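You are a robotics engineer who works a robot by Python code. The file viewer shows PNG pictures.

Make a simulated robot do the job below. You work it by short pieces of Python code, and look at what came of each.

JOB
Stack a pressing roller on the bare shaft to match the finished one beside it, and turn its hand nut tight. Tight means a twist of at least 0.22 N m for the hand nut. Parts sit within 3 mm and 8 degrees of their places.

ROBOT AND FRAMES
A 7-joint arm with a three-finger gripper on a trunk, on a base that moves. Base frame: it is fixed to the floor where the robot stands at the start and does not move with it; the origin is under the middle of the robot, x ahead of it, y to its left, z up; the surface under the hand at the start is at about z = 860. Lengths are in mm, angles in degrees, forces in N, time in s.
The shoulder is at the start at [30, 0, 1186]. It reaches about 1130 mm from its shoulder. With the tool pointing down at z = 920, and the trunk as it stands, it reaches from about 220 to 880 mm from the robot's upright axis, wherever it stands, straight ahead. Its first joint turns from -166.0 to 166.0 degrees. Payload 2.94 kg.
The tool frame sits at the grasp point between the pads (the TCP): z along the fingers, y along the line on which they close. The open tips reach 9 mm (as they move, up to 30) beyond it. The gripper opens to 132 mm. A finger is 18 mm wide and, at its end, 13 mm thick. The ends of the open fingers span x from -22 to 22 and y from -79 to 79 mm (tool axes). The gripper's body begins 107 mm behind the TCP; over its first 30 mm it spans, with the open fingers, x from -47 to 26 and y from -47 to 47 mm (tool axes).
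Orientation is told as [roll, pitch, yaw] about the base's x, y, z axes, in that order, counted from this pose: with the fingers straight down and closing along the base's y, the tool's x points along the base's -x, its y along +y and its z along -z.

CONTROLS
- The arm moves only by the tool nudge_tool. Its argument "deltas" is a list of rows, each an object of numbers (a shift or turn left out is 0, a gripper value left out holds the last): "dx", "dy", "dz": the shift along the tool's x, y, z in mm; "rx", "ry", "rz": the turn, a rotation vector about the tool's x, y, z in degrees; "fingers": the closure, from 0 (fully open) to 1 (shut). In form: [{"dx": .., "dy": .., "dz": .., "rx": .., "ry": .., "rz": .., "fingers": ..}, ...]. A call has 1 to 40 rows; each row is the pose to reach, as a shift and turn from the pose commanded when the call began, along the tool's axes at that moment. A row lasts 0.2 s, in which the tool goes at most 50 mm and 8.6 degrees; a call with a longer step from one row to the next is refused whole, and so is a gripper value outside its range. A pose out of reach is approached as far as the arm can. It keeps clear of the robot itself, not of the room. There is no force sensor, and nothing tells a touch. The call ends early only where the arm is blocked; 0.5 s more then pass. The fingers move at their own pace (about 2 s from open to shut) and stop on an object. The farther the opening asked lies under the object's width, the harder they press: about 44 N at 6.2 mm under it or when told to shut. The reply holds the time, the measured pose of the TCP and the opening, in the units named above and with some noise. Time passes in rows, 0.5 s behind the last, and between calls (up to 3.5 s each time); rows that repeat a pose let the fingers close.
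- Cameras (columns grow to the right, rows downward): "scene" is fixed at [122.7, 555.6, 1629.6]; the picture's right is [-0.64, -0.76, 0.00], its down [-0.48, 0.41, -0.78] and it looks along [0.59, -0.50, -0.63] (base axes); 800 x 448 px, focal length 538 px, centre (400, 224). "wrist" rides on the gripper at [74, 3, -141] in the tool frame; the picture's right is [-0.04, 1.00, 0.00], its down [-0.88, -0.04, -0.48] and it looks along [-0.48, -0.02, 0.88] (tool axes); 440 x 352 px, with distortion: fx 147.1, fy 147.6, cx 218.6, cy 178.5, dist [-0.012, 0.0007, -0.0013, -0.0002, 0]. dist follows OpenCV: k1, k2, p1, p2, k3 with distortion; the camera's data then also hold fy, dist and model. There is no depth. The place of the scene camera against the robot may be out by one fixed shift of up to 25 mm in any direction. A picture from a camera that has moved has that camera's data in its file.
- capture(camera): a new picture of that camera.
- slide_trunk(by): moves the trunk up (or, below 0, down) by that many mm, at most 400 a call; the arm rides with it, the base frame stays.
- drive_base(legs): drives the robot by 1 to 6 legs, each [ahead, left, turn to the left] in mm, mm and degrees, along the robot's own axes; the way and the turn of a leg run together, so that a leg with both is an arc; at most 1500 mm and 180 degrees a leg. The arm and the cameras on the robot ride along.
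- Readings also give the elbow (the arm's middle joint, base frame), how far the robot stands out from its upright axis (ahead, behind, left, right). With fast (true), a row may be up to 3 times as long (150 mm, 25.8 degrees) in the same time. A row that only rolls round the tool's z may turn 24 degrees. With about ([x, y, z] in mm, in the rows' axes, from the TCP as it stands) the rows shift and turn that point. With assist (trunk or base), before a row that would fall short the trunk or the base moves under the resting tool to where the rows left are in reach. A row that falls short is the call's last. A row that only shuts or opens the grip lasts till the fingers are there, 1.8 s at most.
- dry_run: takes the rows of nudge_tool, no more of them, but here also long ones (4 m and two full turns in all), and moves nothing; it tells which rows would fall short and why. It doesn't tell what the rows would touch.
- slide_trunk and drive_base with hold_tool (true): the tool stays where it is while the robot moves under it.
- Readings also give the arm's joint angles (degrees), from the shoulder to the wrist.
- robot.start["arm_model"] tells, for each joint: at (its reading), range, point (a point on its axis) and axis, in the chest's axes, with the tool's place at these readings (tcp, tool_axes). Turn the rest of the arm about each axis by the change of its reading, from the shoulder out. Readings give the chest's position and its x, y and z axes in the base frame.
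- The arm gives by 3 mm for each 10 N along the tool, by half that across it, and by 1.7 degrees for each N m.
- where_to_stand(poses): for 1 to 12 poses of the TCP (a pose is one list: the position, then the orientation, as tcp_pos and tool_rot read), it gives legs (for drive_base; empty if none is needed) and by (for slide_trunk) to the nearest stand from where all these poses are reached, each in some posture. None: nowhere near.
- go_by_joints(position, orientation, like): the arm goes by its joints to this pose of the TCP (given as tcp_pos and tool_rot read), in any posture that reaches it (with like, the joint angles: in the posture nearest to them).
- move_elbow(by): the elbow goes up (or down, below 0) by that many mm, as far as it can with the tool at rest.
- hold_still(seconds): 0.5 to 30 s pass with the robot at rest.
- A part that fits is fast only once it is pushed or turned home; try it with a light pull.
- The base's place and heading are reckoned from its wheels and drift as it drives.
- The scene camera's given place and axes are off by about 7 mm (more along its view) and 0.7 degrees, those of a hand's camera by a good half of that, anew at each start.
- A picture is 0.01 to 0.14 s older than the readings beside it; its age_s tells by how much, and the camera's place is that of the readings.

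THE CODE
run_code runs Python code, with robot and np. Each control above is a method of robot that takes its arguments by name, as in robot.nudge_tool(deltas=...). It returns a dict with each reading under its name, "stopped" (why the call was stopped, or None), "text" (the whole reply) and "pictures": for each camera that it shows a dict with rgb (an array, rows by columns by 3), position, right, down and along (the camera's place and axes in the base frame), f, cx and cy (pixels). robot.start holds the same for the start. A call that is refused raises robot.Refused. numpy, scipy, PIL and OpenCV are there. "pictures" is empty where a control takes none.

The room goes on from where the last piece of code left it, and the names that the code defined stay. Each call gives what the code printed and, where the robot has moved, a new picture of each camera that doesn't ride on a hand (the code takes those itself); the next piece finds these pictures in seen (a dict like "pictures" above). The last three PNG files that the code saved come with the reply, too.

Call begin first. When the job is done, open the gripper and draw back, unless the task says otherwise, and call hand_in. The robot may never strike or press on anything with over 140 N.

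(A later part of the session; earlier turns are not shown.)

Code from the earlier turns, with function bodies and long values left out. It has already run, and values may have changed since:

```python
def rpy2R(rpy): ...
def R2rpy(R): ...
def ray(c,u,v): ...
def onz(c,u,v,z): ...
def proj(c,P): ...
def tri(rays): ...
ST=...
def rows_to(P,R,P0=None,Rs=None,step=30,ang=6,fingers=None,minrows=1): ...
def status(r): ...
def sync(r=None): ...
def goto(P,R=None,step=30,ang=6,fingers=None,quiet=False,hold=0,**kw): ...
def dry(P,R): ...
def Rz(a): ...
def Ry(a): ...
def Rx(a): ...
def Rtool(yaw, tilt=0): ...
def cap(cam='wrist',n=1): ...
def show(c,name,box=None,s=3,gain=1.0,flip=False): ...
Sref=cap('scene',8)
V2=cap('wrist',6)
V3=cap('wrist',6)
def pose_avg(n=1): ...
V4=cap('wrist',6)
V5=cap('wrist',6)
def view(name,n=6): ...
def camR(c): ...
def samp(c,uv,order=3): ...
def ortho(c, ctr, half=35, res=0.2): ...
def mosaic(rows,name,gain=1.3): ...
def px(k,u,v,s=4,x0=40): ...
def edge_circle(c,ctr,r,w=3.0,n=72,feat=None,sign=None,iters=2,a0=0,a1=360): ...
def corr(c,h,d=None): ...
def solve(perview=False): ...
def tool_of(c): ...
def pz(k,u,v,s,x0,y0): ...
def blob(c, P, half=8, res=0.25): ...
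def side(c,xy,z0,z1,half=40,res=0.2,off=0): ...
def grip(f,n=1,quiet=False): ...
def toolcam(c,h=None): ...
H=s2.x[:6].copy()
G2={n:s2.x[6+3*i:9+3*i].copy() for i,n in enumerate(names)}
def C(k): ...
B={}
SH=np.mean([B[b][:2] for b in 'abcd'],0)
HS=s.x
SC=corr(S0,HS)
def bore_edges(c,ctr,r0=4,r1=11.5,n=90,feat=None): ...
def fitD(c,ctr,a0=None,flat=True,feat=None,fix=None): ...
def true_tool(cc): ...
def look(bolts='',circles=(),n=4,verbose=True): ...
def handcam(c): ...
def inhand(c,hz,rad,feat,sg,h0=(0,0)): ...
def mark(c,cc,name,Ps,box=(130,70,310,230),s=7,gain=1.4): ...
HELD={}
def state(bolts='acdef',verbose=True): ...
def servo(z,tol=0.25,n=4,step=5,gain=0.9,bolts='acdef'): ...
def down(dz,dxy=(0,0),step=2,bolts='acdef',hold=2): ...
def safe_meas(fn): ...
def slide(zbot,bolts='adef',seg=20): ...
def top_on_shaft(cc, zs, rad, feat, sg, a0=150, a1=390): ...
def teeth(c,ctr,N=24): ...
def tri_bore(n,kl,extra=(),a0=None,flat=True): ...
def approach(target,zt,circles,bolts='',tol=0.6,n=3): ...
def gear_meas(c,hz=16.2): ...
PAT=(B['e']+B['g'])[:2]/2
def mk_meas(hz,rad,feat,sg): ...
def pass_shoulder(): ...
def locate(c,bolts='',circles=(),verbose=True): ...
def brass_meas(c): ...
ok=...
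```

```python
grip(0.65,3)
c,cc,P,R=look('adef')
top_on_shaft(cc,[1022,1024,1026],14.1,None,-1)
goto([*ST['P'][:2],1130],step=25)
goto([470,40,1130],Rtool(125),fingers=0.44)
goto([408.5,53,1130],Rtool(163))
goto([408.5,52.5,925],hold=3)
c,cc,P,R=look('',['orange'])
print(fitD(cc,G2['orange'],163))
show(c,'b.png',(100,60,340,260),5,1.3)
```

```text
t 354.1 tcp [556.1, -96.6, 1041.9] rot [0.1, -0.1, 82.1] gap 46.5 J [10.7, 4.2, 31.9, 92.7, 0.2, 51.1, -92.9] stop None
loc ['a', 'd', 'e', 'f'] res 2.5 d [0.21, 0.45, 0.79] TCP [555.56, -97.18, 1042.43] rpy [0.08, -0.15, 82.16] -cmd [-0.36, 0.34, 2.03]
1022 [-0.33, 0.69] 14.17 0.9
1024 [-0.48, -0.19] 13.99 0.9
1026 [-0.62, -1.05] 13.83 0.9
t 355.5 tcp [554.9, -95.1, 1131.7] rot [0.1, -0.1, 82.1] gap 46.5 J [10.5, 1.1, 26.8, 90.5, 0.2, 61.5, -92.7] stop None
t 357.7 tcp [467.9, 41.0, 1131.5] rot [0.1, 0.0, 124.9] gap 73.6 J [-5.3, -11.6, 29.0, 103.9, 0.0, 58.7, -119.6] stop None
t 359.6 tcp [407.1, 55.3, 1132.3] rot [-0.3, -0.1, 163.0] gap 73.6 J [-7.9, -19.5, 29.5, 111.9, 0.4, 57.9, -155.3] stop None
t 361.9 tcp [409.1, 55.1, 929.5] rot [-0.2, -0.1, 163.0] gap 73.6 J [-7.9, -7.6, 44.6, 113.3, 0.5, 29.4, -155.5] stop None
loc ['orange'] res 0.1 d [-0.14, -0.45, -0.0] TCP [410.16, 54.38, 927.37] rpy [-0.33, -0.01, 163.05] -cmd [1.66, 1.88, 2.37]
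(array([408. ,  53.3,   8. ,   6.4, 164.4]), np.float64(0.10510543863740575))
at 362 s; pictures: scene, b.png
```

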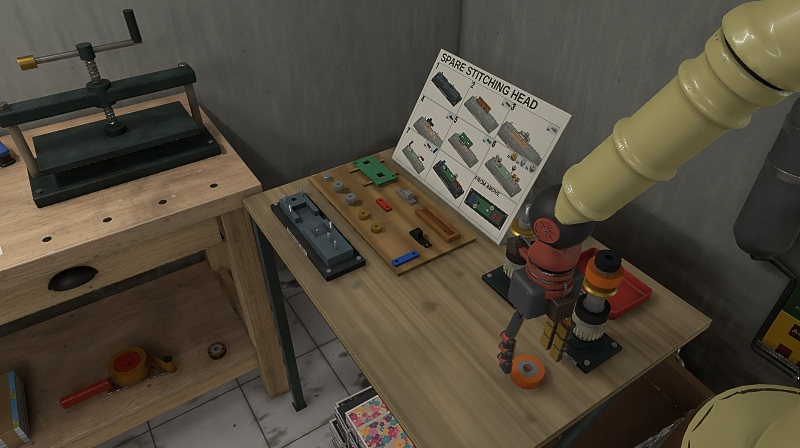

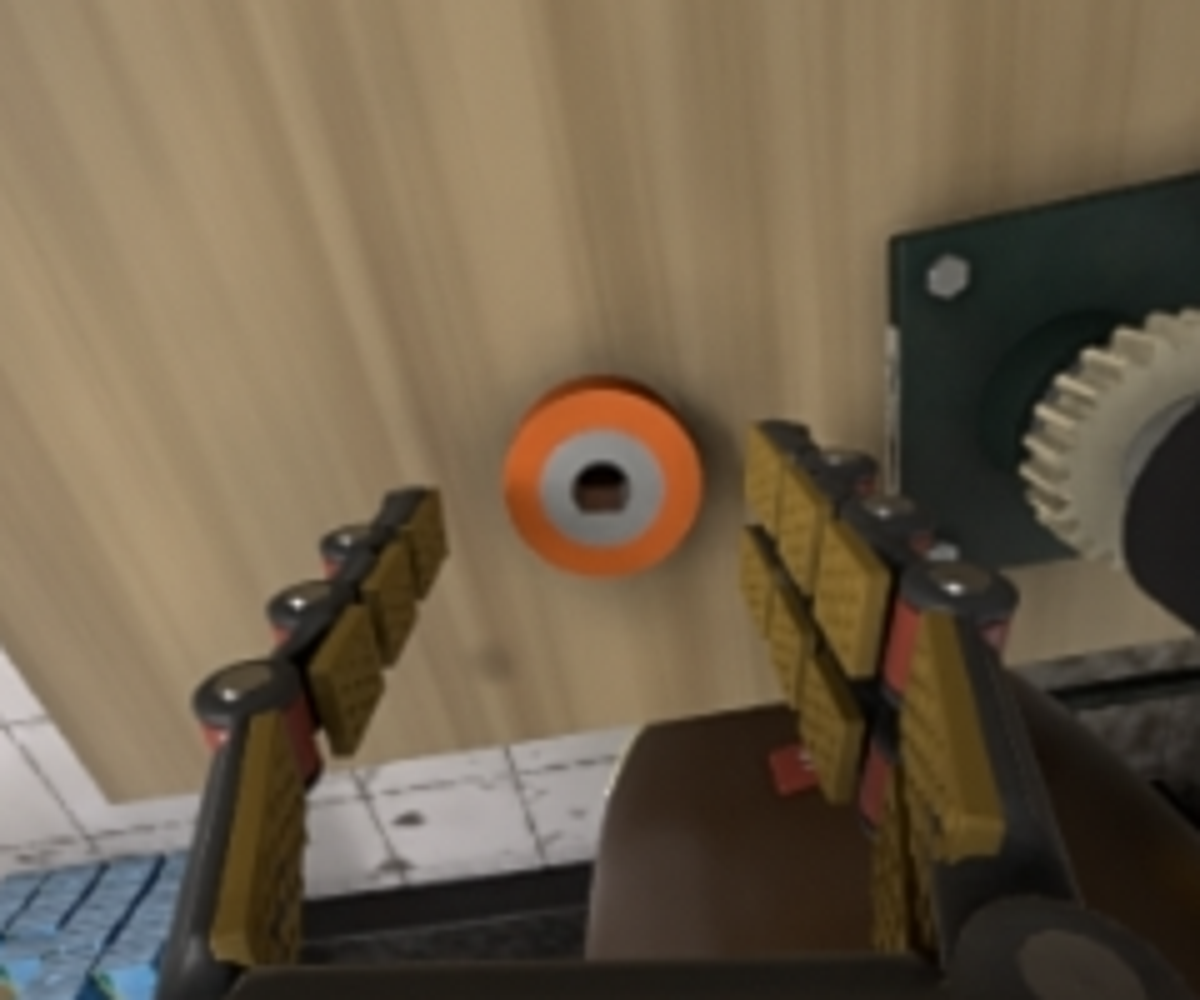

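```python
c,cc,P,R=approach(G2['orange'],894,['orange'],'f',tol=0.8,n=3)
print(fitD(cc,G2['orange'],163))
grip(0.56,2); grip(0.66,3)
c,cc,P2,R=look('f',[])
hz=(P[2]+P2[2])/2-G2['orange'][2]; print(hz)
print(inhand(c,hz,17.1,[1,-.3,-.7],1),fitD(handcam(c),[0,0,-hz],0))
goto(ST['P']+[0,0,40],step=15,hold=1)
c2=cap('wrist',4)
print(inhand(c2,hz,17.1,[1,-.3,-.7],1))
show(c2,'a.png',(140,100,300,220),7,1.3)
```

```text
loc ['orange', 'f'] res 1.2 d [-0.43, 0.0, 0.11] TCP [407.77, 52.68, 893.76] rpy [-0.32, 0.17, 163.04] -cmd [1.26, 1.43, 2.27]
(array([407.7,  53.1,   8.1,   5.9, 162.4]), np.float64(0.08548271702631423))
t 364.4 tcp [407.4, 52.9, 893.9] rot [-0.2, -0.1, 163.0] gap 57.5 J [-7.7, -4.7, 47.3, 112.2, 0.5, 24.9, -155.7] stop None
t 366.0 tcp [407.1, 52.8, 894.1] rot [0.0, -0.1, 162.9] gap 52.9 J [-7.8, -4.6, 47.2, 112.2, 0.3, 25.0, -155.4] stop None
loc ['f'] res 0.1 d [0.27, -0.26, 0.05] TCP [407.42, 52.06, 892.18] rpy [-0.06, 0.01, 163.01] -cmd [0.91, 0.81, 0.69]
10.957552175889191
(array([ 0.7,  0.4, 11. ]), np.float64(16.96204375004814), np.float64(1.0), np.float64(0.05517309249492319)) (array([-0.5,  0.4,  8.1,  6.2, -1.9]), np.float64(0.07477573813308547))
t 367.2 tcp [406.1, 51.6, 933.7] rot [0.1, -0.1, 162.9] gap 52.9 J [-7.8, -8.3, 44.0, 113.8, 0.3, 30.3, -155.4] stop None
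(array([ 0.7,  0.4, 11. ]), np.float64(16.972252108412036), np.float64(1.0), np.float64(0.07730216285730293))
at 367 s; pictures: scene, a.png
```

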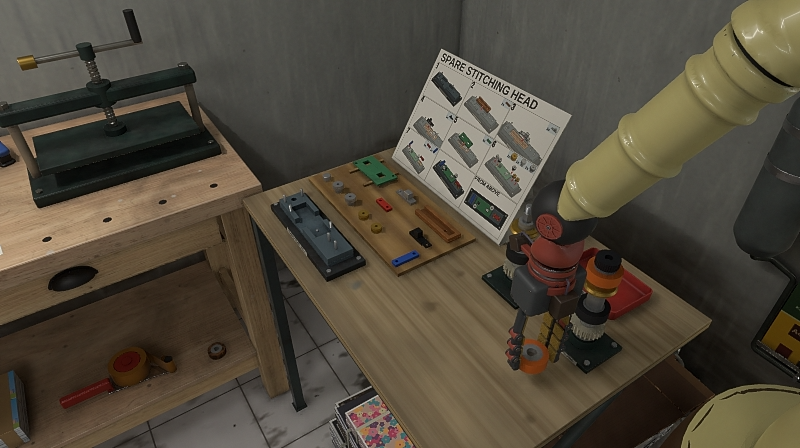

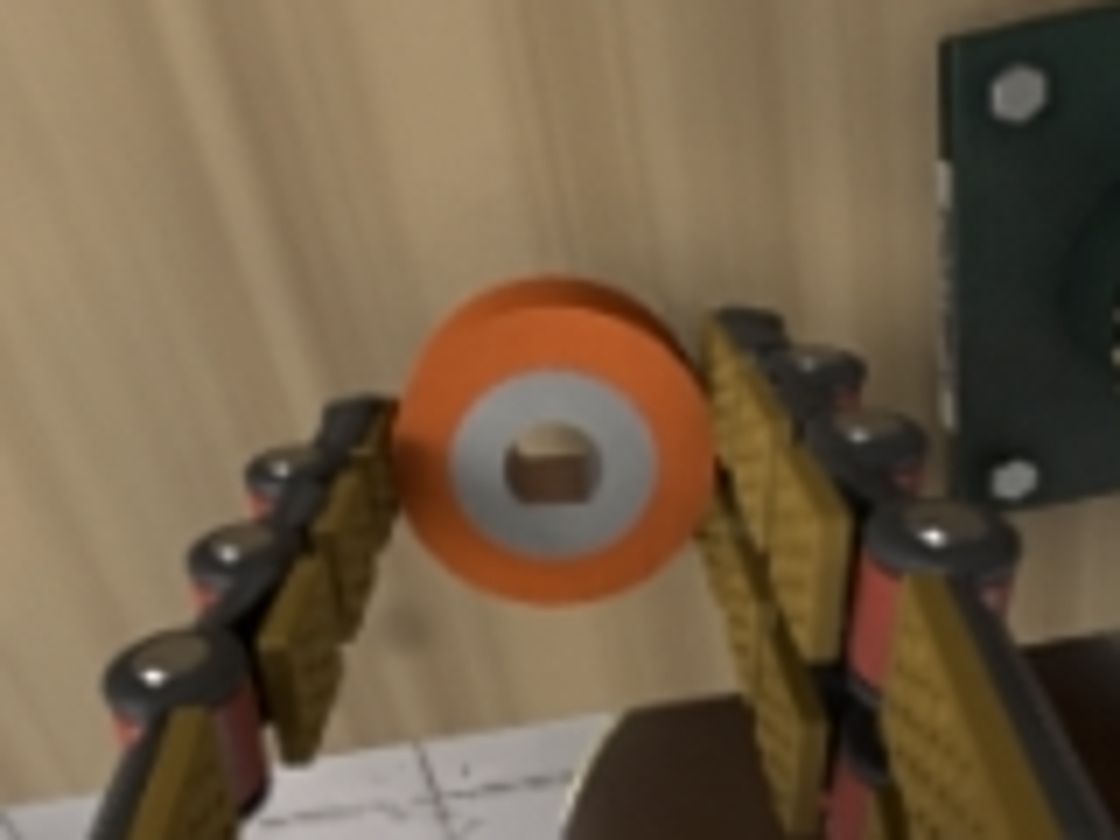

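```python
HELD.update(t=20,h=np.array([0.35,0.4,11.7]),meas=mk_meas(11.7,17.05,[1,-.3,-.7],1))
goto([408,55,1135],step=25)
goto([556.2,-96.6,1135],Rtool(82.8))
goto([556.2,-96.6,1099],step=15,hold=3)
state('adef')
servo(1063,tol=0.7,gain=0.5,bolts='adef')
servo(1048,tol=0.5,gain=0.5,bolts='adef')
ok=pass_shoulder()
if ok: ok=slide(1025)
print(ok)
mark(HELD['c'],HELD['cc'],'a.png',[B[b] for b in B]+[[*SH,1059.5]],s=5)
```

```text
t 370.2 tcp [407.1, 54.9, 1137.2] rot [0.0, -0.1, 162.9] gap 52.9 J [-8.1, -19.1, 28.3, 112.1, 0.2, 58.6, -154.9] stop None
t 374.1 tcp [556.4, -94.6, 1134.0] rot [-0.2, 0.2, 83.0] gap 52.9 J [10.3, 1.4, 25.5, 91.1, -0.1, 61.6, -93.3] stop None
t 375.4 tcp [555.5, -94.8, 1101.2] rot [-0.2, 0.2, 83.0] gap 52.9 J [10.3, 2.4, 27.5, 92.3, -0.1, 57.3, -93.3] stop None
bottom err [0.49, 1.29] z 1069.1 h [0.27, 0.41, 11.7] rpy [-0.23, 0.21, 83.1] TCP-cmd [-0.2, 1.9, 1.8] gap 52.9
bottom err [0.57, 0.74] z 1061.9 h [0.29, 0.39, 11.7] rpy [-0.18, 0.09, 82.96] TCP-cmd [0.1, 1.9, 0.7] gap 52.9
bottom err [-0.35, 0.14] z 1062.2 h [0.26, 0.41, 11.7] rpy [-0.25, 0.18, 82.94] TCP-cmd [-0.5, 1.7, 1.1] gap 52.9
bottom err [0.1, -0.63] z 1048.4 h [0.26, 0.41, 11.7] rpy [-0.18, 0.16, 83.04] TCP-cmd [-0.2, 1.0, 1.5] gap 52.9
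bottom err [0.24, -0.73] z 1048.3 h [0.28, 0.39, 11.7] rpy [-0.17, 0.15, 83.05] TCP-cmd [-0.0, 0.6, 1.4] gap 52.9
bottom err [-0.05, -0.43] z 1048.5 h [0.28, 0.38, 11.7] rpy [-0.18, 0.15, 83.05] TCP-cmd [-0.2, 0.5, 1.6] gap 52.9
bottom err [-0.54, -0.04] z 1045.0 h [0.26, 0.4, 11.7] rpy [-0.25, 0.2, 83.03] TCP-cmd [-0.7, 0.8, 1.1] gap 52.9
bottom err [0.25, 0.21] z 1043.1 h [0.27, 0.39, 11.7] rpy [-0.25, 0.15, 83.04] TCP-cmd [-0.2, 1.0, 2.2] gap 52.9
bottom err [-0.13, 0.83] z 1039.1 h [0.26, 0.37, 11.7] rpy [-0.23, 0.27, 83.1] TCP-cmd [-0.5, 1.7, 1.2] gap 52.9
bottom err [0.42, 0.2] z 1036.3 h [0.27, 0.39, 11.7] rpy [-0.09, 0.17, 83.07] TCP-cmd [0.1, 1.4, 1.4] gap 52.9
bottom err [-0.32, 0.33] z 1025.5 h [0.25, 0.4, 11.7] rpy [-0.31, 0.2, 83.08] TCP-cmd [-0.5, 1.6, 1.8] gap 52.9
True
at 385 s; pictures: scene, a.png
```

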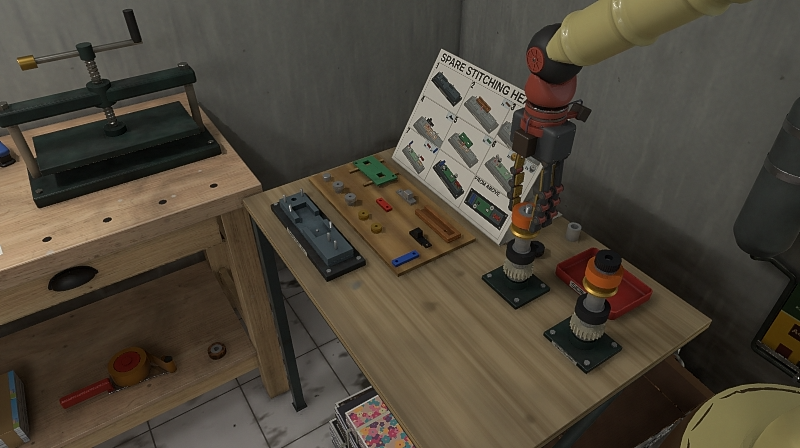

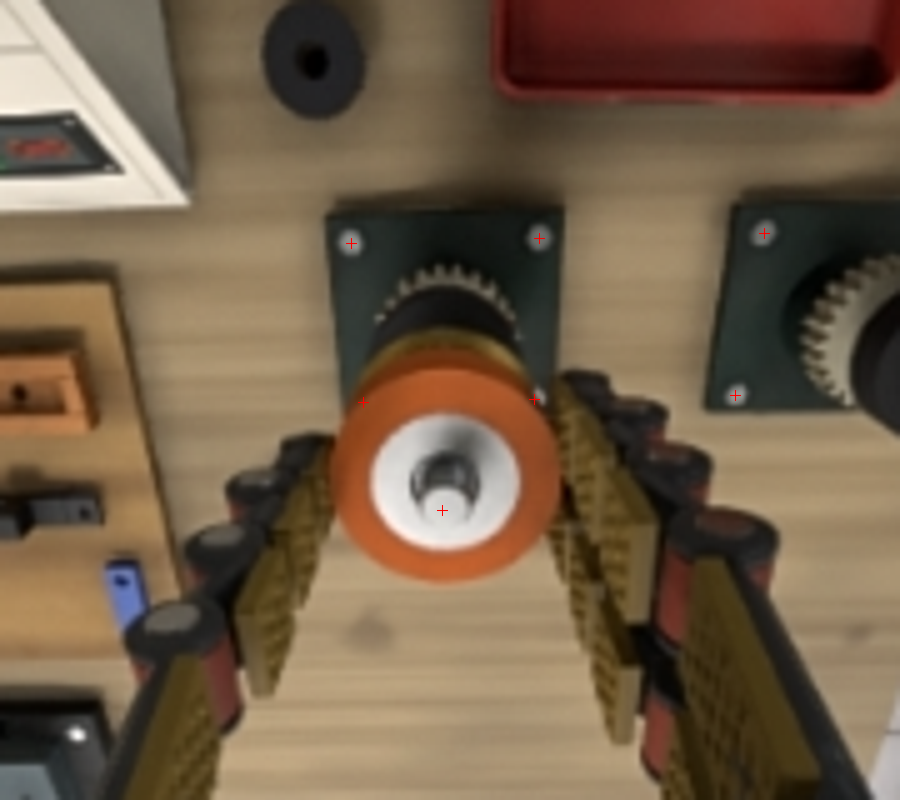

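```python
grip(0.45,3)
c,cc,P,R=look('adef'); N1=cc
top_on_shaft(cc,[1042,1044,1046],17.05,[1,-.3,-.7],1)
goto([*ST['P'][:2],1130],step=25,hold=2)
c,cc,P,R=look('adef'); N2=cc
goto([520,-150,1130],Rtool(82.1),fingers=0.55,hold=2)
c,cc,P,R=look('ade'); N3=cc
show(N3,'a.png',(0,0,440,260),3.5,1.4)
show(N1,'b.png',(0,0,440,260),3.5,1.4)
sc=cap('scene',3); show(sc,'c.png',(460,90,660,380),4,1.5)
```

```text
t 385.9 tcp [554.7, -96.5, 1055.2] rot [0.3, -0.2, 82.9] gap 72.6 J [10.6, 4.3, 29.9, 93.1, 0.2, 52.7, -93.7] stop None
loc ['a', 'd', 'e', 'f'] res 1.8 d [-0.14, 0.09, 0.49] TCP [555.24, -96.36, 1056.65] rpy [0.2, -0.17, 83.07] -cmd [-0.41, 0.97, 1.32]
1042 [0.11, 0.83] 17.43 1.0
1044 [-0.03, -0.07] 17.2 1.0
1046 [-0.17, -0.95] 16.99 1.0
t 387.1 tcp [555.1, -97.8, 1129.6] rot [0.3, -0.2, 82.9] gap 72.6 J [10.7, 2.0, 25.7, 91.0, 0.2, 61.4, -93.8] stop None
loc ['a', 'd', 'e', 'f'] res 2.6 d [-0.51, 0.49, 0.53] TCP [555.5, -96.9, 1130.06] rpy [0.26, -0.08, 83.01] -cmd [-0.16, 0.44, 0.06]
t 388.5 tcp [520.2, -147.3, 1129.5] rot [-0.3, 0.0, 82.2] gap 59.5 J [17.0, -1.4, 26.5, 94.6, 0.2, 59.9, -99.1] stop None
loc ['a', 'd', 'e'] res 1.2 d [-0.47, 0.43, 0.61] TCP [519.62, -147.96, 1130.24] rpy [-0.23, -0.06, 81.99] -cmd [-0.38, 2.04, 0.24]
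at 388 s; pictures: scene, a.png, b.png, c.png
```

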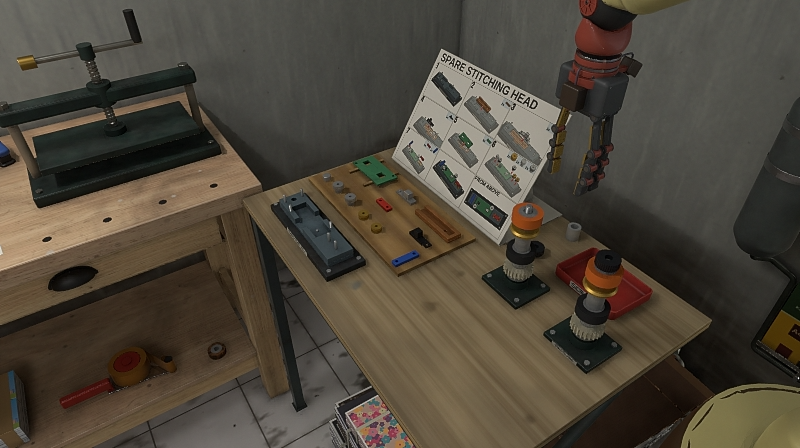

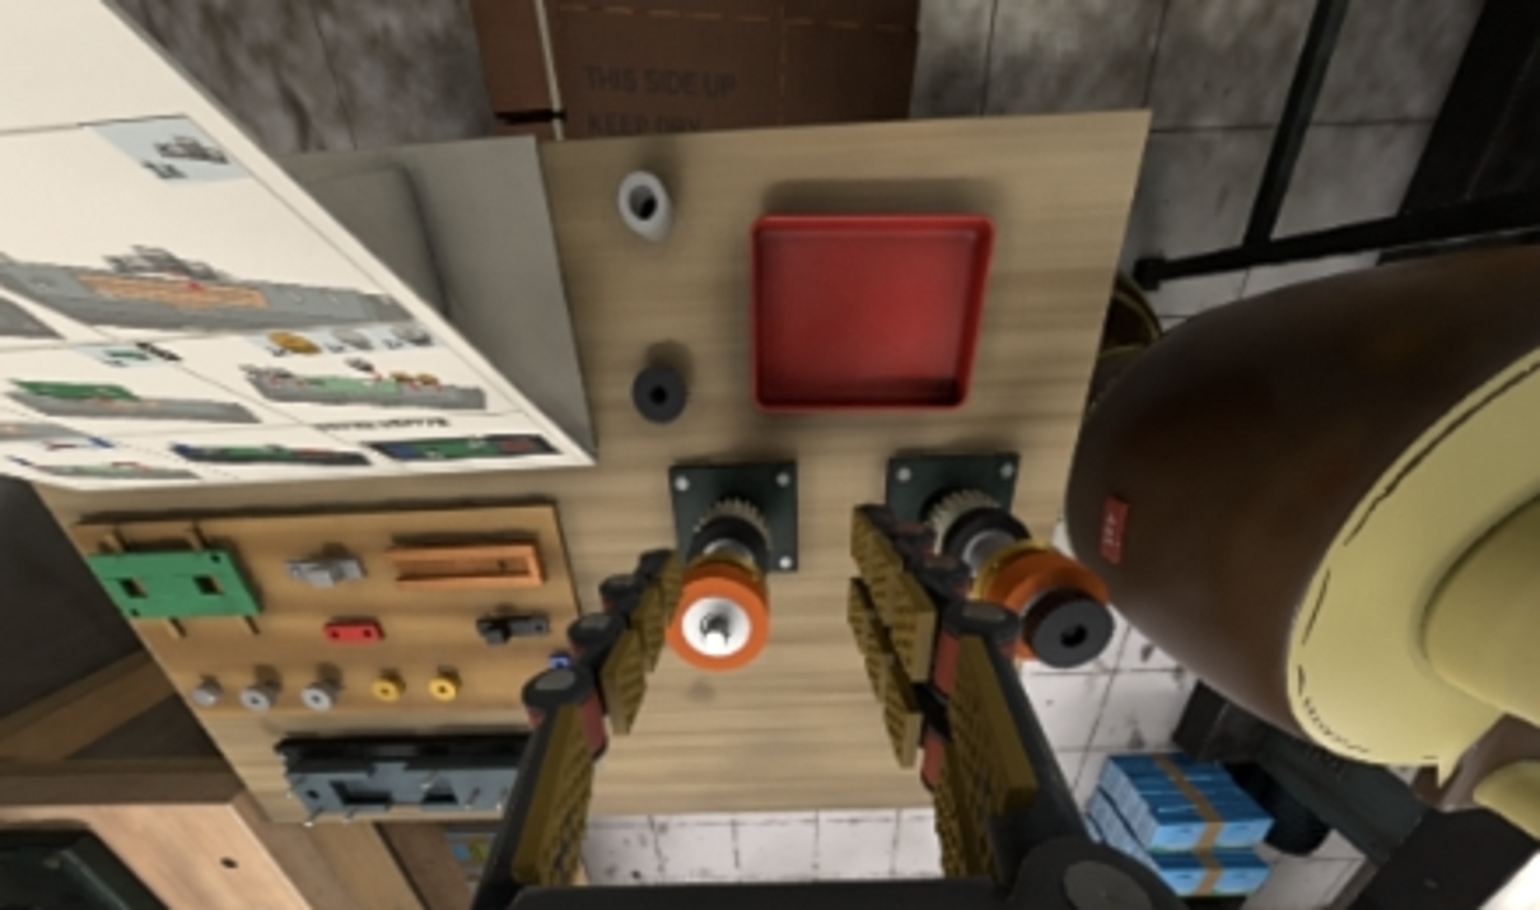

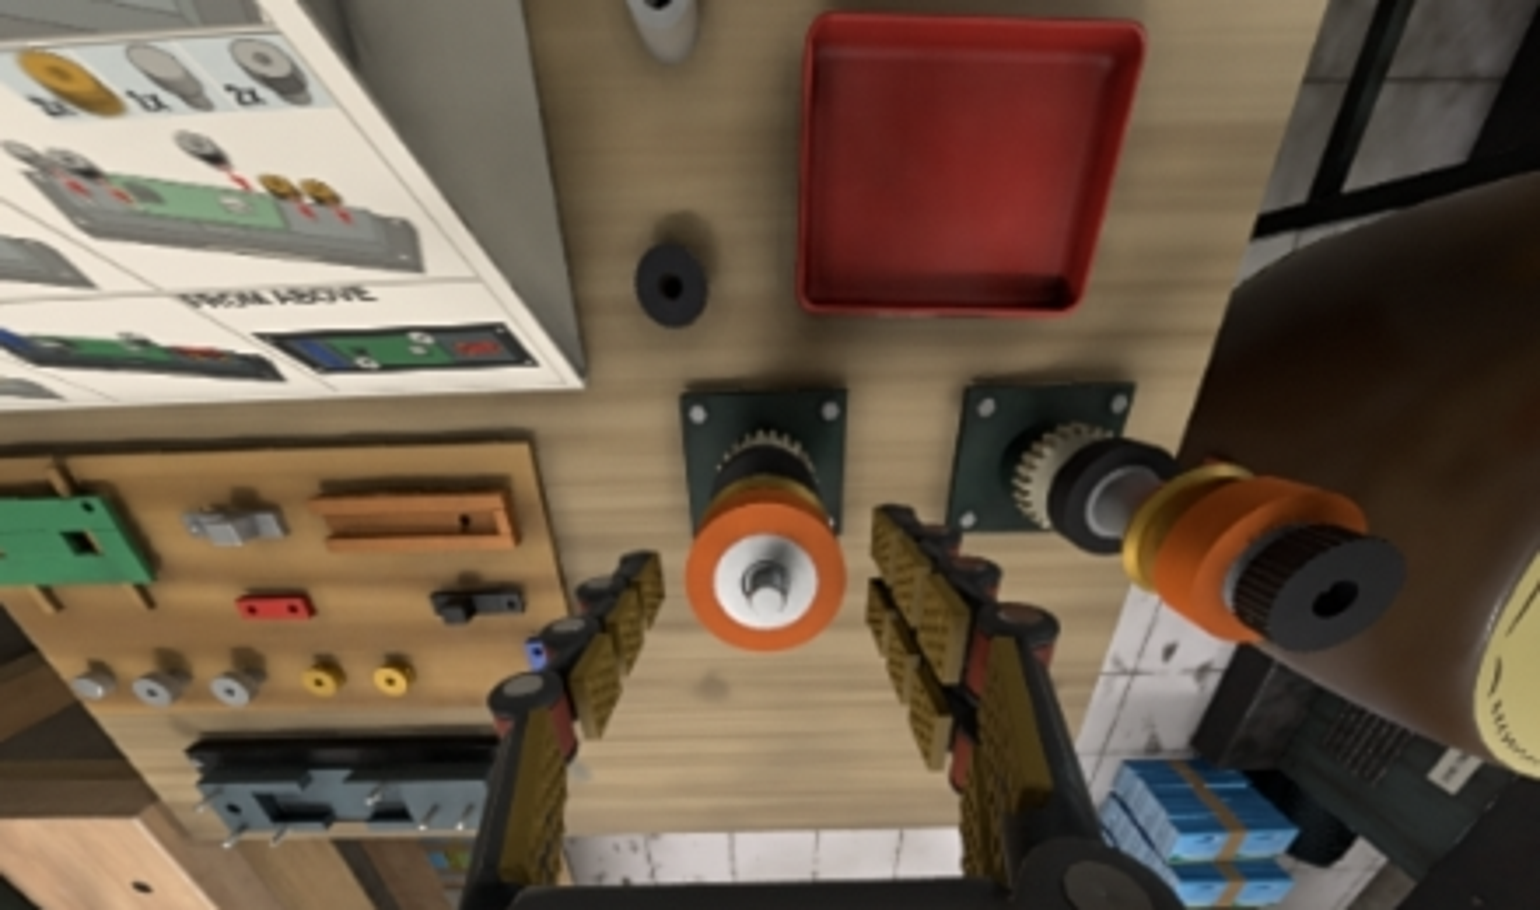

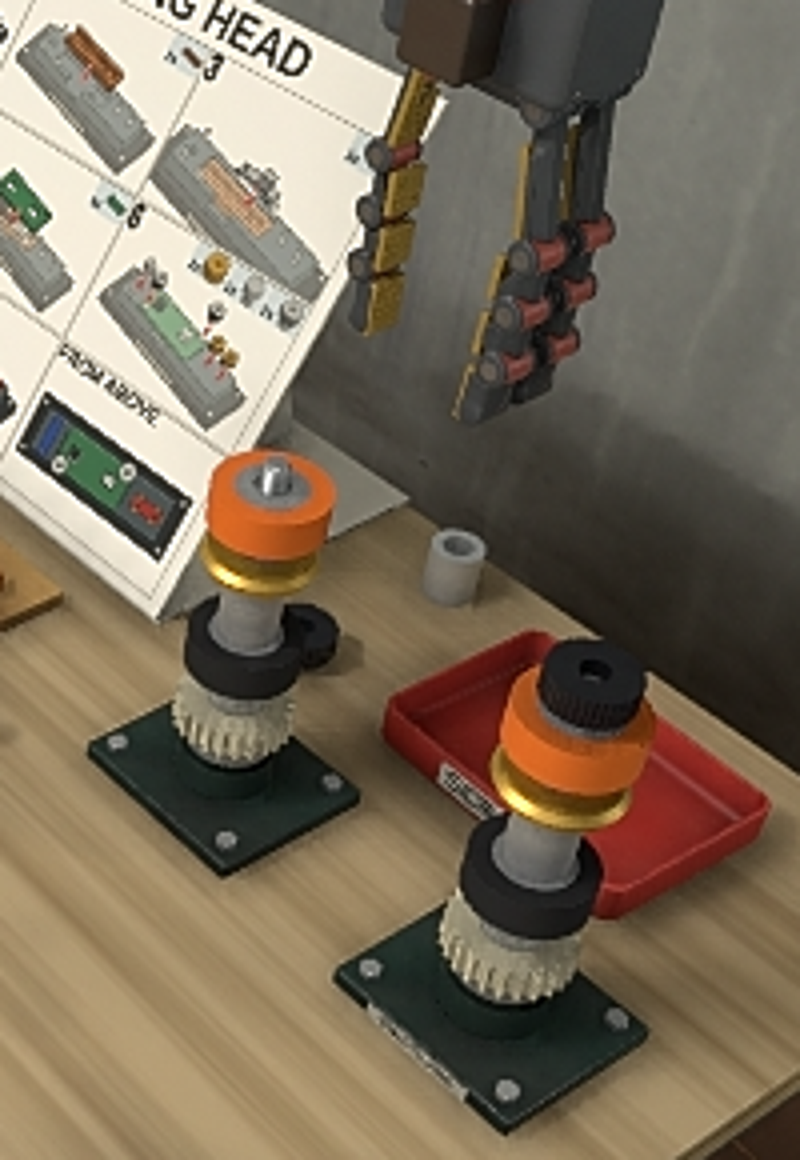

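```python
def rr_(cc,u,v,s=3.5,x0=0,y0=0): return ray(cc,x0+(u+.5)/s-.5,y0+(v+.5)/s-.5)
SCr=lambda u,v: ray(corr(Sref,HS),500+(u+.5)/6-.5,190+(v+.5)/6-.5)
NUT=tri([rr_(N3,658,395),rr_(N1,671,286),SCr(212,337)]); print('nut',NUT)
print('far',tri([rr_(N3,644,202),SCr(449,214)]))
pc=tri([rr_(N3,596,465),rr_(N1,583,388),ray(SC,499.3,245)]); print('board corner',pc)
print('foot back',tri([rr_(N3,535,137),SCr(375,148)]))
print('top corner',tri([ray(SC,571.5,114),ray(corr(V5,H),440-(551+.5)/3-.5,352-(373+.5)/3-.5),ray(corr(V4,H),290-(207+.5)/6-.5,260-(350+.5)/6-.5)]))
print('tray',[onz(N3,(u+.5)/3.5-.5,(v+.5)/3.5-.5,884) for u,v in [(752,215),(752,410)]])
print('pattern nut top',tri([rr_(N3,1073,634),rr_(N1,1335,600),SCr(652,404)]))
rs=[]
for cc_ in (N1,N2,N3):
    e=edge_circle(cc_,NUT[0],19,3,72,None,1,3); print(e['ctr'],e['r'],e['inl'])
    d=e['ctr']-cc_['position']; rs.append((cc_['position'],d/np.linalg.norm(d)))
print(tri(rs))
```

```text
nut (array([ 588.3, -198.6,  884.2]), [0.4704238294295306, 0.3989471013068999, 0.6801305643670444])
far (array([ 565.4, -299.4,  899.2]), [0.6904840009792699, 0.6904840009791221])
board corner (array([ 651.7, -159.5,  869. ]), [0.40674378753831464, 1.6723540726442316, 1.9150994382198157])
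foot back (array([ 625.1, -347.5,  869.6]), [0.5624553187815673, 0.5624553187815095])
top corner (array([ 633.4, -312.6, 1127.9]), [2.0825873656200256, 1.2010996990265763, 1.361788662338392])
tray [array([ 504.5, -285.3,  884. ]), array([ 525.4, -177.8,  884. ])]
pattern nut top (array([ 386.8,  -73.8, 1065.5]), [0.5406279780770377, 0.37319629017635453, 0.2702441588762581])
[ 587.7 -198.3  884.2] 18.730356262044435 0.7638888888888888
[ 587.9 -198.4  884.2] 18.543402206707892 0.9027777777777778
[ 587.4 -199.   884.2] 18.58068443999955 0.7083333333333334
(array([ 588.4, -198.8,  879.4]), [0.020969945907041574, 0.013850779765106153, 0.029187233870223657])
at 388 s; pictures: none, as the robot has not moved
```

```python
goto([520,40,1150],step=25)
goto([520,60,1150],Rtool(0),fingers=0)
goto([550,40,1150],Rtool(-90,61.5))
goto([551.4,10,1030])
goto([551.4,-87.9,1030],step=20,hold=2)
c,cc,P,R=look('',[]); W2=cc
goto([551.4,-87.9,957],step=20,hold=2)
c,cc,P,R=look('',[]); W3=cc
mosaic([[side(corr(V3,H),PAT,855,1080,off=14),side(W3,SH,855,1080,off=14),side(corr(V2,H),PAT,855,1080,off=14),side(W2,SH,855,1080,off=14)]],'a.png',1)
```

```text
t 390.6 tcp [519.4, 40.0, 1151.9] rot [-0.3, 0.1, 82.1] gap 59.5 J [-4.6, -4.7, 25.6, 96.7, -0.1, 62.0, -77.4] stop None
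t 394.6 tcp [519.4, 60.6, 1150.8] rot [0.2, -0.1, 0.1] gap 132.0 J [-6.9, -4.4, 25.5, 96.5, 0.3, 62.1, 6.7] stop None
t 398.7 tcp [548.9, 40.4, 1152.3] rot [0.0, -61.1, -90.2] gap 132.0 J [-27.8, 10.4, 35.3, 82.3, -50.7, 91.3, 136.1] stop None
t 400.1 tcp [549.0, 10.6, 1031.4] rot [-0.1, -61.3, -89.8] gap 132.0 J [-25.3, 16.3, 41.8, 82.7, -53.1, 82.1, 145.0] stop None
t 401.8 tcp [550.7, -85.1, 1031.5] rot [-0.1, -61.2, -89.8] gap 132.0 J [-16.0, 11.9, 44.0, 87.2, -60.2, 75.9, 143.7] stop None
loc [] res None d [0.0, 0.0, 0.0] TCP [549.54, -85.53, 1032.82] rpy [-0.15, -61.27, -89.83] -cmd [-1.86, 2.37, 2.82]
t 403.4 tcp [550.2, -86.8, 959.8] rot [-0.1, -61.2, -89.8] gap 132.0 J [-15.8, 18.3, 47.3, 83.9, -62.0, 72.7, 149.5] stop None
loc [] res None d [0.0, 0.0, 0.0] TCP [551.31, -87.52, 958.1] rpy [0.08, -61.19, -90.04] -cmd [-0.09, 0.38, 1.1]
at 403 s; pictures: scene, a.png
```

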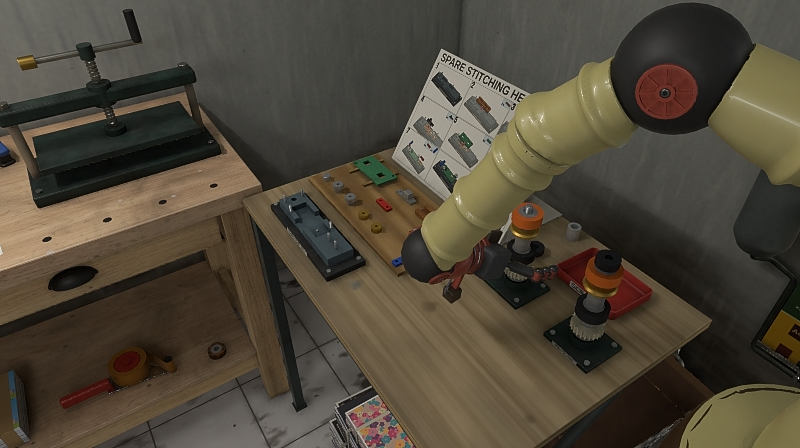

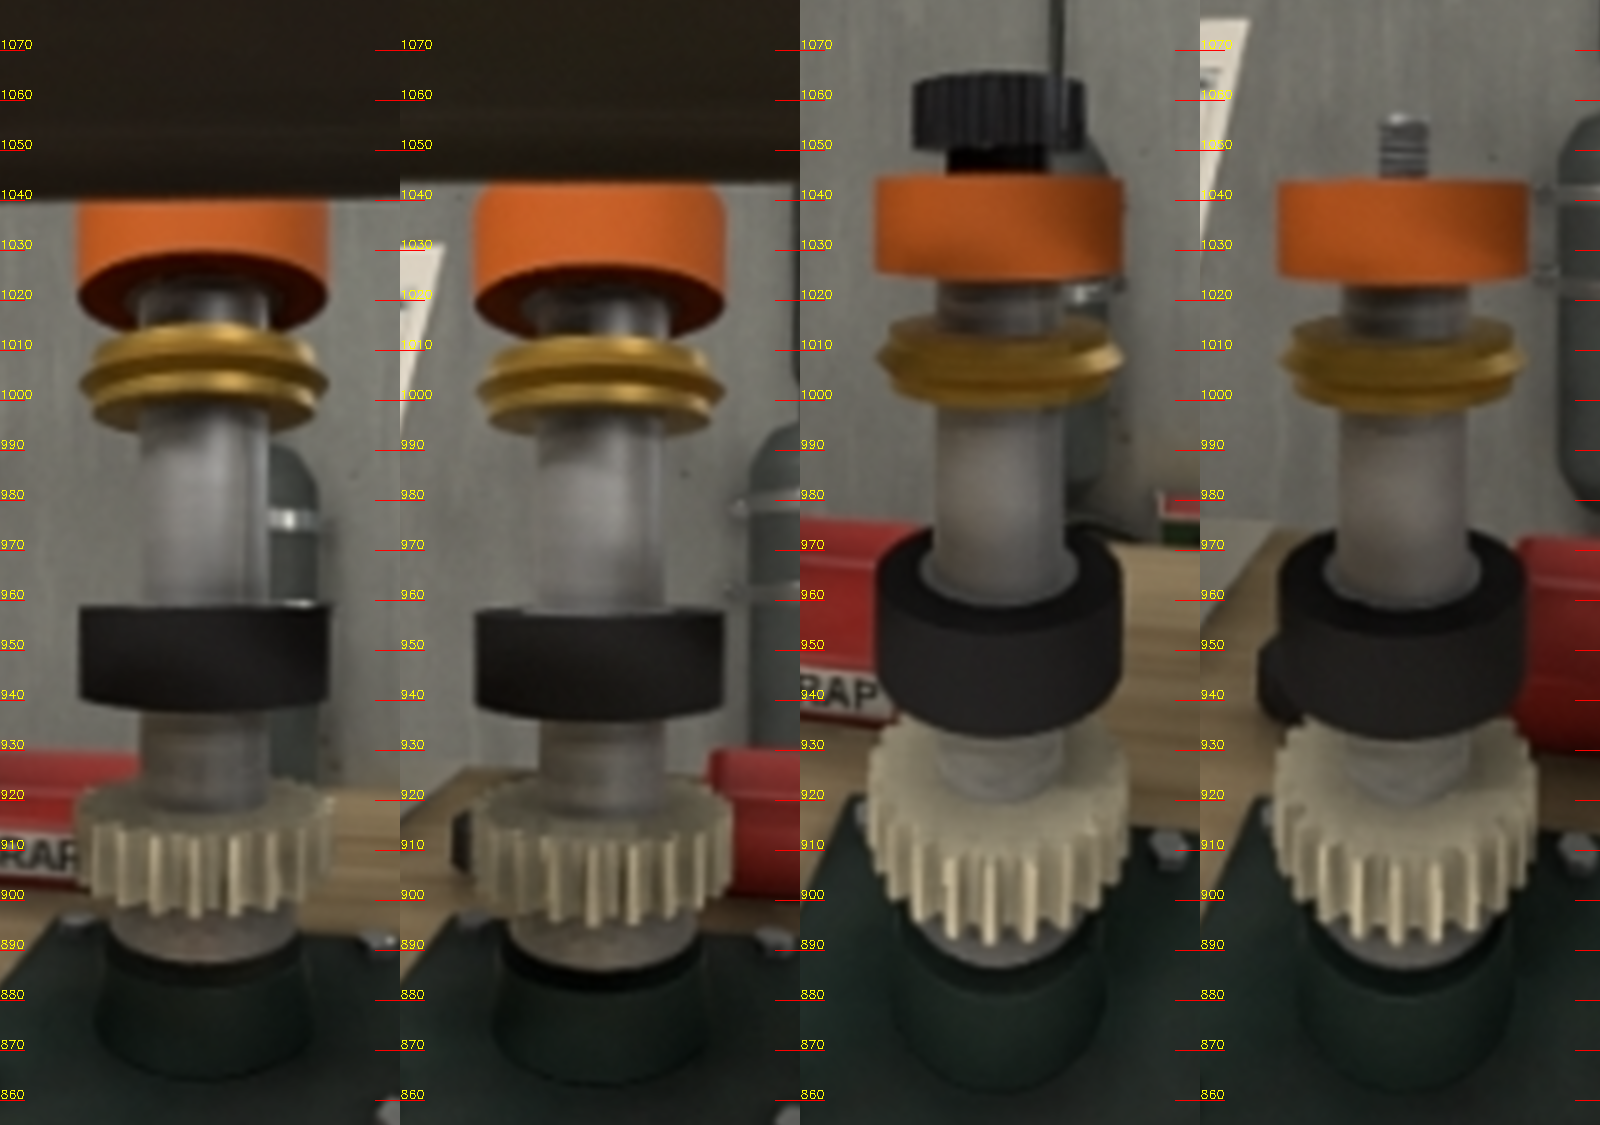

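```python
goto([551,10,1000],step=20)
goto([550,50,1160],step=25)
goto([560,0,1160],Rtool(-8),fingers=0.58)
goto([580,-197,1160],step=25)
goto([583,-198,1020],step=15,hold=2)
G2['nut']=np.array([588.2,-198.6,883.])
c,cc,P,R=look('',[])
show(c,'a.png',(0,0,440,260),3.5,1.4)
sc=cap('scene',3); show(sc,'b.png',(460,60,660,330),4,1.5)
```

```text
t 405.0 tcp [550.1, 12.6, 1001.6] rot [0.0, -61.1, -89.8] gap 132.0 J [-25.3, 18.5, 43.7, 80.9, -53.4, 80.5, 146.8] stop None
t 407.0 tcp [549.0, 49.8, 1159.8] rot [-0.1, -61.1, -89.8] gap 132.0 J [-28.7, 10.1, 35.7, 80.7, -50.3, 92.7, 135.3] stop None
t 410.9 tcp [556.9, 0.6, 1162.7] rot [0.0, -0.2, -7.9] gap 55.2 J [0.1, -0.5, 25.3, 90.1, 0.2, 64.7, 7.8] stop None
t 413.7 tcp [579.5, -195.8, 1162.7] rot [0.0, -0.2, -8.0] gap 55.2 J [19.9, 7.6, 23.1, 81.6, 0.2, 67.3, -11.9] stop None
t 416.2 tcp [581.9, -196.8, 1022.7] rot [0.1, 0.0, -8.1] gap 55.2 J [19.8, 12.2, 30.5, 85.4, 0.2, 51.6, -11.9] stop None
loc [] res None d [0.0, 0.0, 0.0] TCP [582.12, -195.84, 1021.22] rpy [0.11, -0.14, -7.97] -cmd [-0.88, 2.16, 1.22]
at 416 s; pictures: scene, a.png, b.png
```

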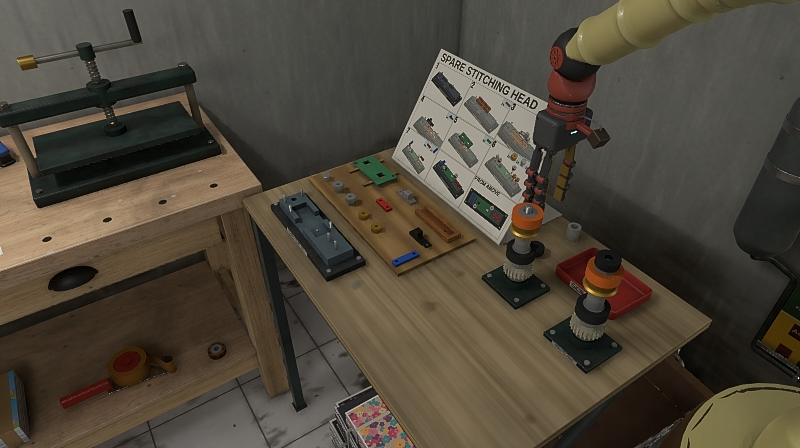

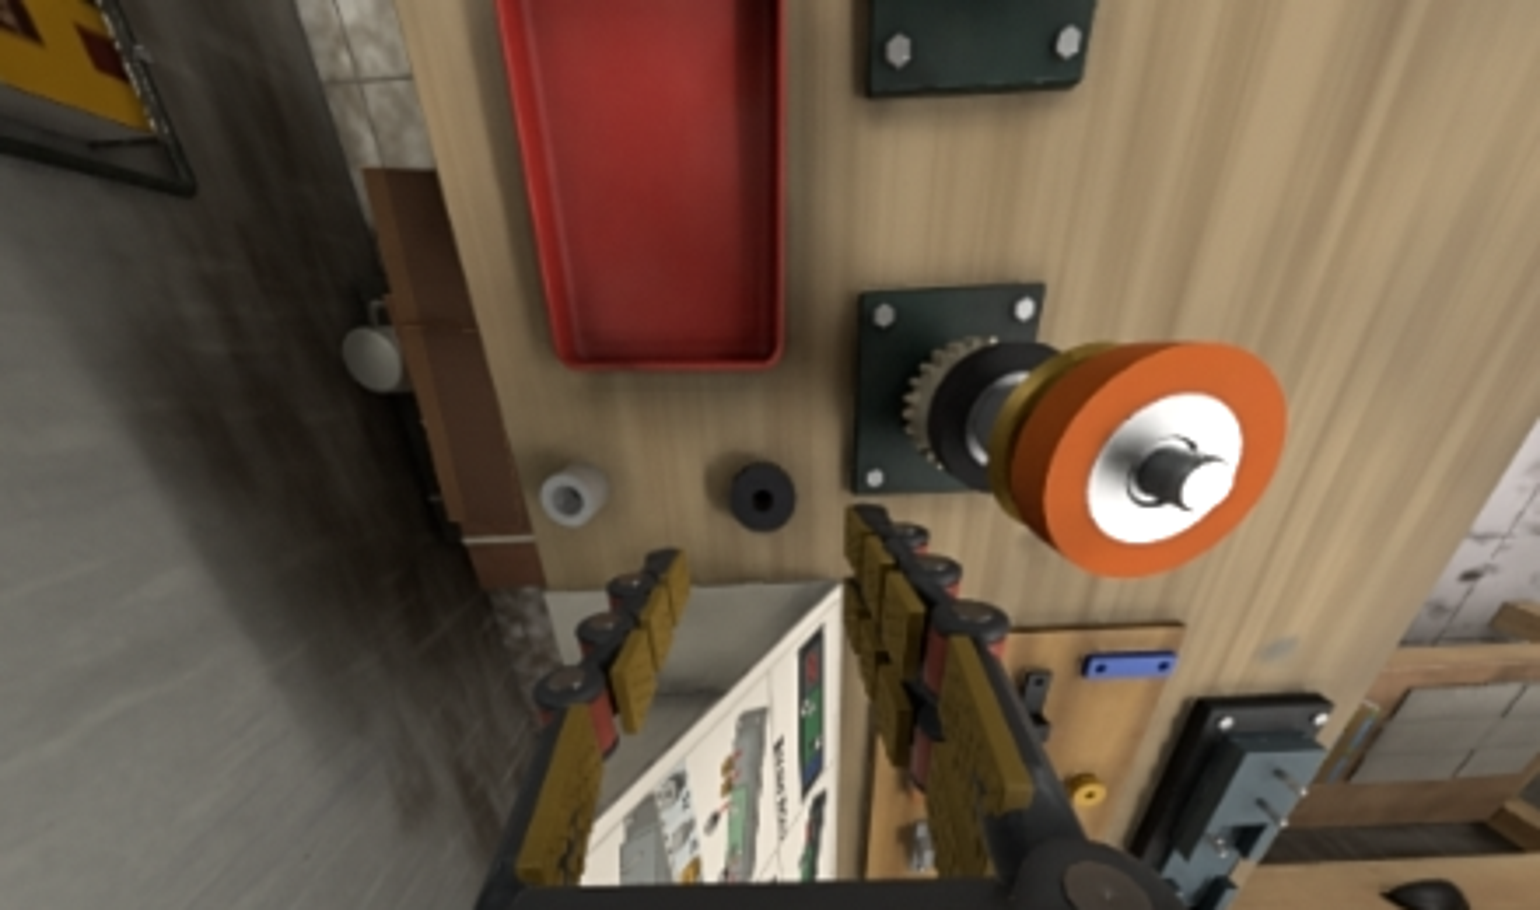

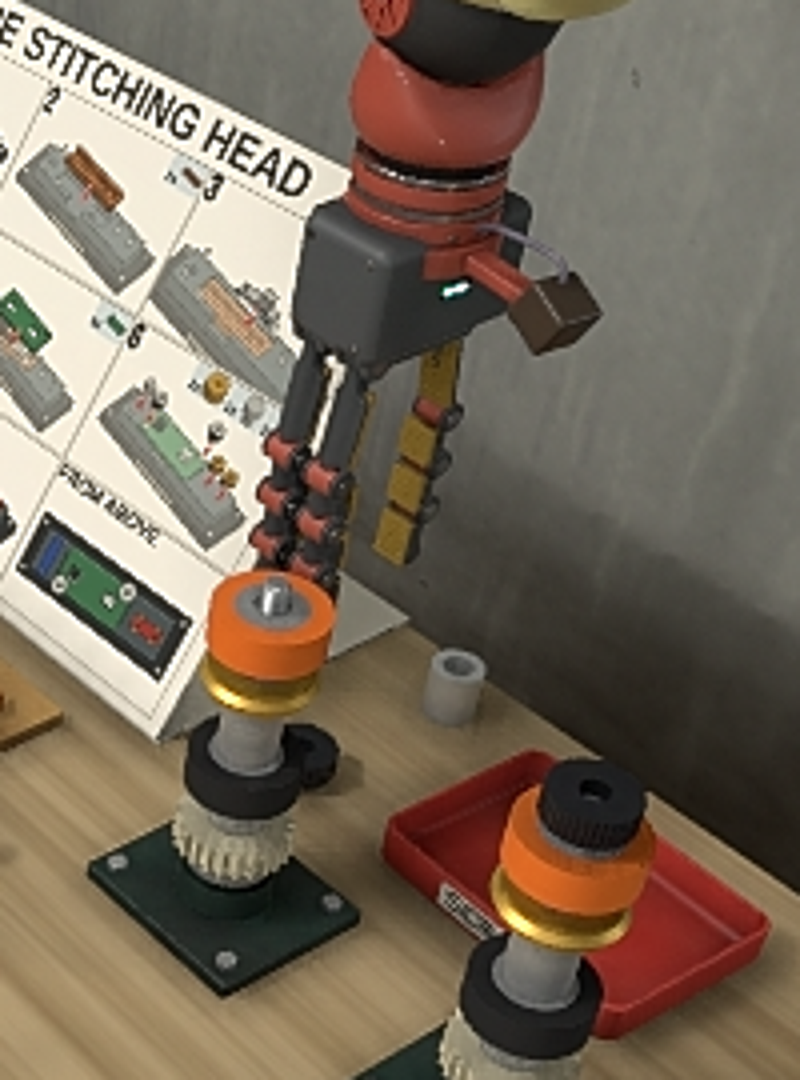

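```python
c,cc,P,R=look('abd',[]); NA=cc
print('far spacer',tri([rr_(N3,644,202),SCr(449,214),rr_(NA,567,500)]))
goto([587,-199.5,935],step=15,hold=2)
c,cc,P,R=look('ad',[]); NB=cc
rs=[];rb=[]
for cc_ in (N1,N2,N3,NA,NB,C('s1')):
    o=None
    e=edge_circle(cc_,G2['nut'],6,2.5,48,None,1,3)
    if e:
        print('bore',e['ctr'],round(e['r'],2),e['inl'])
        d=e['ctr']-cc_['position']; rb.append((cc_['position'],d/np.linalg.norm(d)))
    e=edge_circle(cc_,G2['nut'],19,2.5,72,None,1,3)
    if e: print('  outer',e['ctr'],round(e['r'],2),e['inl'])
rb.append(SCr(212,337))
print(tri(rb))
show(c,'a.png',(130,80,310,230),7,2.0)
```

```text
loc ['a', 'b', 'd'] res 0.6 d [0.25, 0.01, 0.17] TCP [582.39, -195.83, 1021.4] rpy [0.11, -0.15, -7.97] -cmd [-0.61, 2.17, 1.4]
far spacer (array([ 565.5, -298.9,  899.3]), [1.0864434197761863, 0.42974077811926836, 0.8677883739607841])
t 418.0 tcp [588.0, -197.3, 935.8] rot [0.1, 0.0, -8.0] gap 55.2 J [19.6, 17.9, 34.2, 84.3, 0.3, 43.3, -11.8] stop None
loc ['a', 'd'] res 0.6 d [-1.09, -0.03, -0.29] TCP [587.97, -196.34, 936.0] rpy [0.07, -0.04, -7.99] -cmd [0.97, 3.16, 1.0]
bore [ 588.5 -198.7  883. ] 5.89 0.8333333333333334
  outer [ 587.9 -198.4  883. ] 18.8 0.7638888888888888
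bore [ 587.8 -197.7  883. ] 5.02 0.9166666666666666
  outer [ 588.  -198.5  883. ] 18.6 0.9027777777777778
bore [ 588.2 -199.1  883. ] 5.42 0.8333333333333334
  outer [ 587.7 -199.   883. ] 18.65 0.7083333333333334
bore [ 588.5 -198.7  883. ] 5.85 1.0
  outer [ 587.  -198.9  883. ] 19.32 0.6944444444444444
bore [ 588.6 -198.8  883. ] 5.94 0.9583333333333334
  outer [ 587.3 -198.7  883. ] 19.11 0.5833333333333334
bore [ 588.3 -198.5  883. ] 6.03 1.0
  outer [ 587.2 -197.2  883. ] 19.54 0.6111111111111112
(array([ 588.2, -198.5,  884.2]), [0.19009543694525263, 0.9956842416764788, 0.7484278390361457, 0.16893758506038162, 0.28042111294066907, 0.27430423469255816, 0.7025179567645883])
at 418 s; pictures: scene, a.png
```

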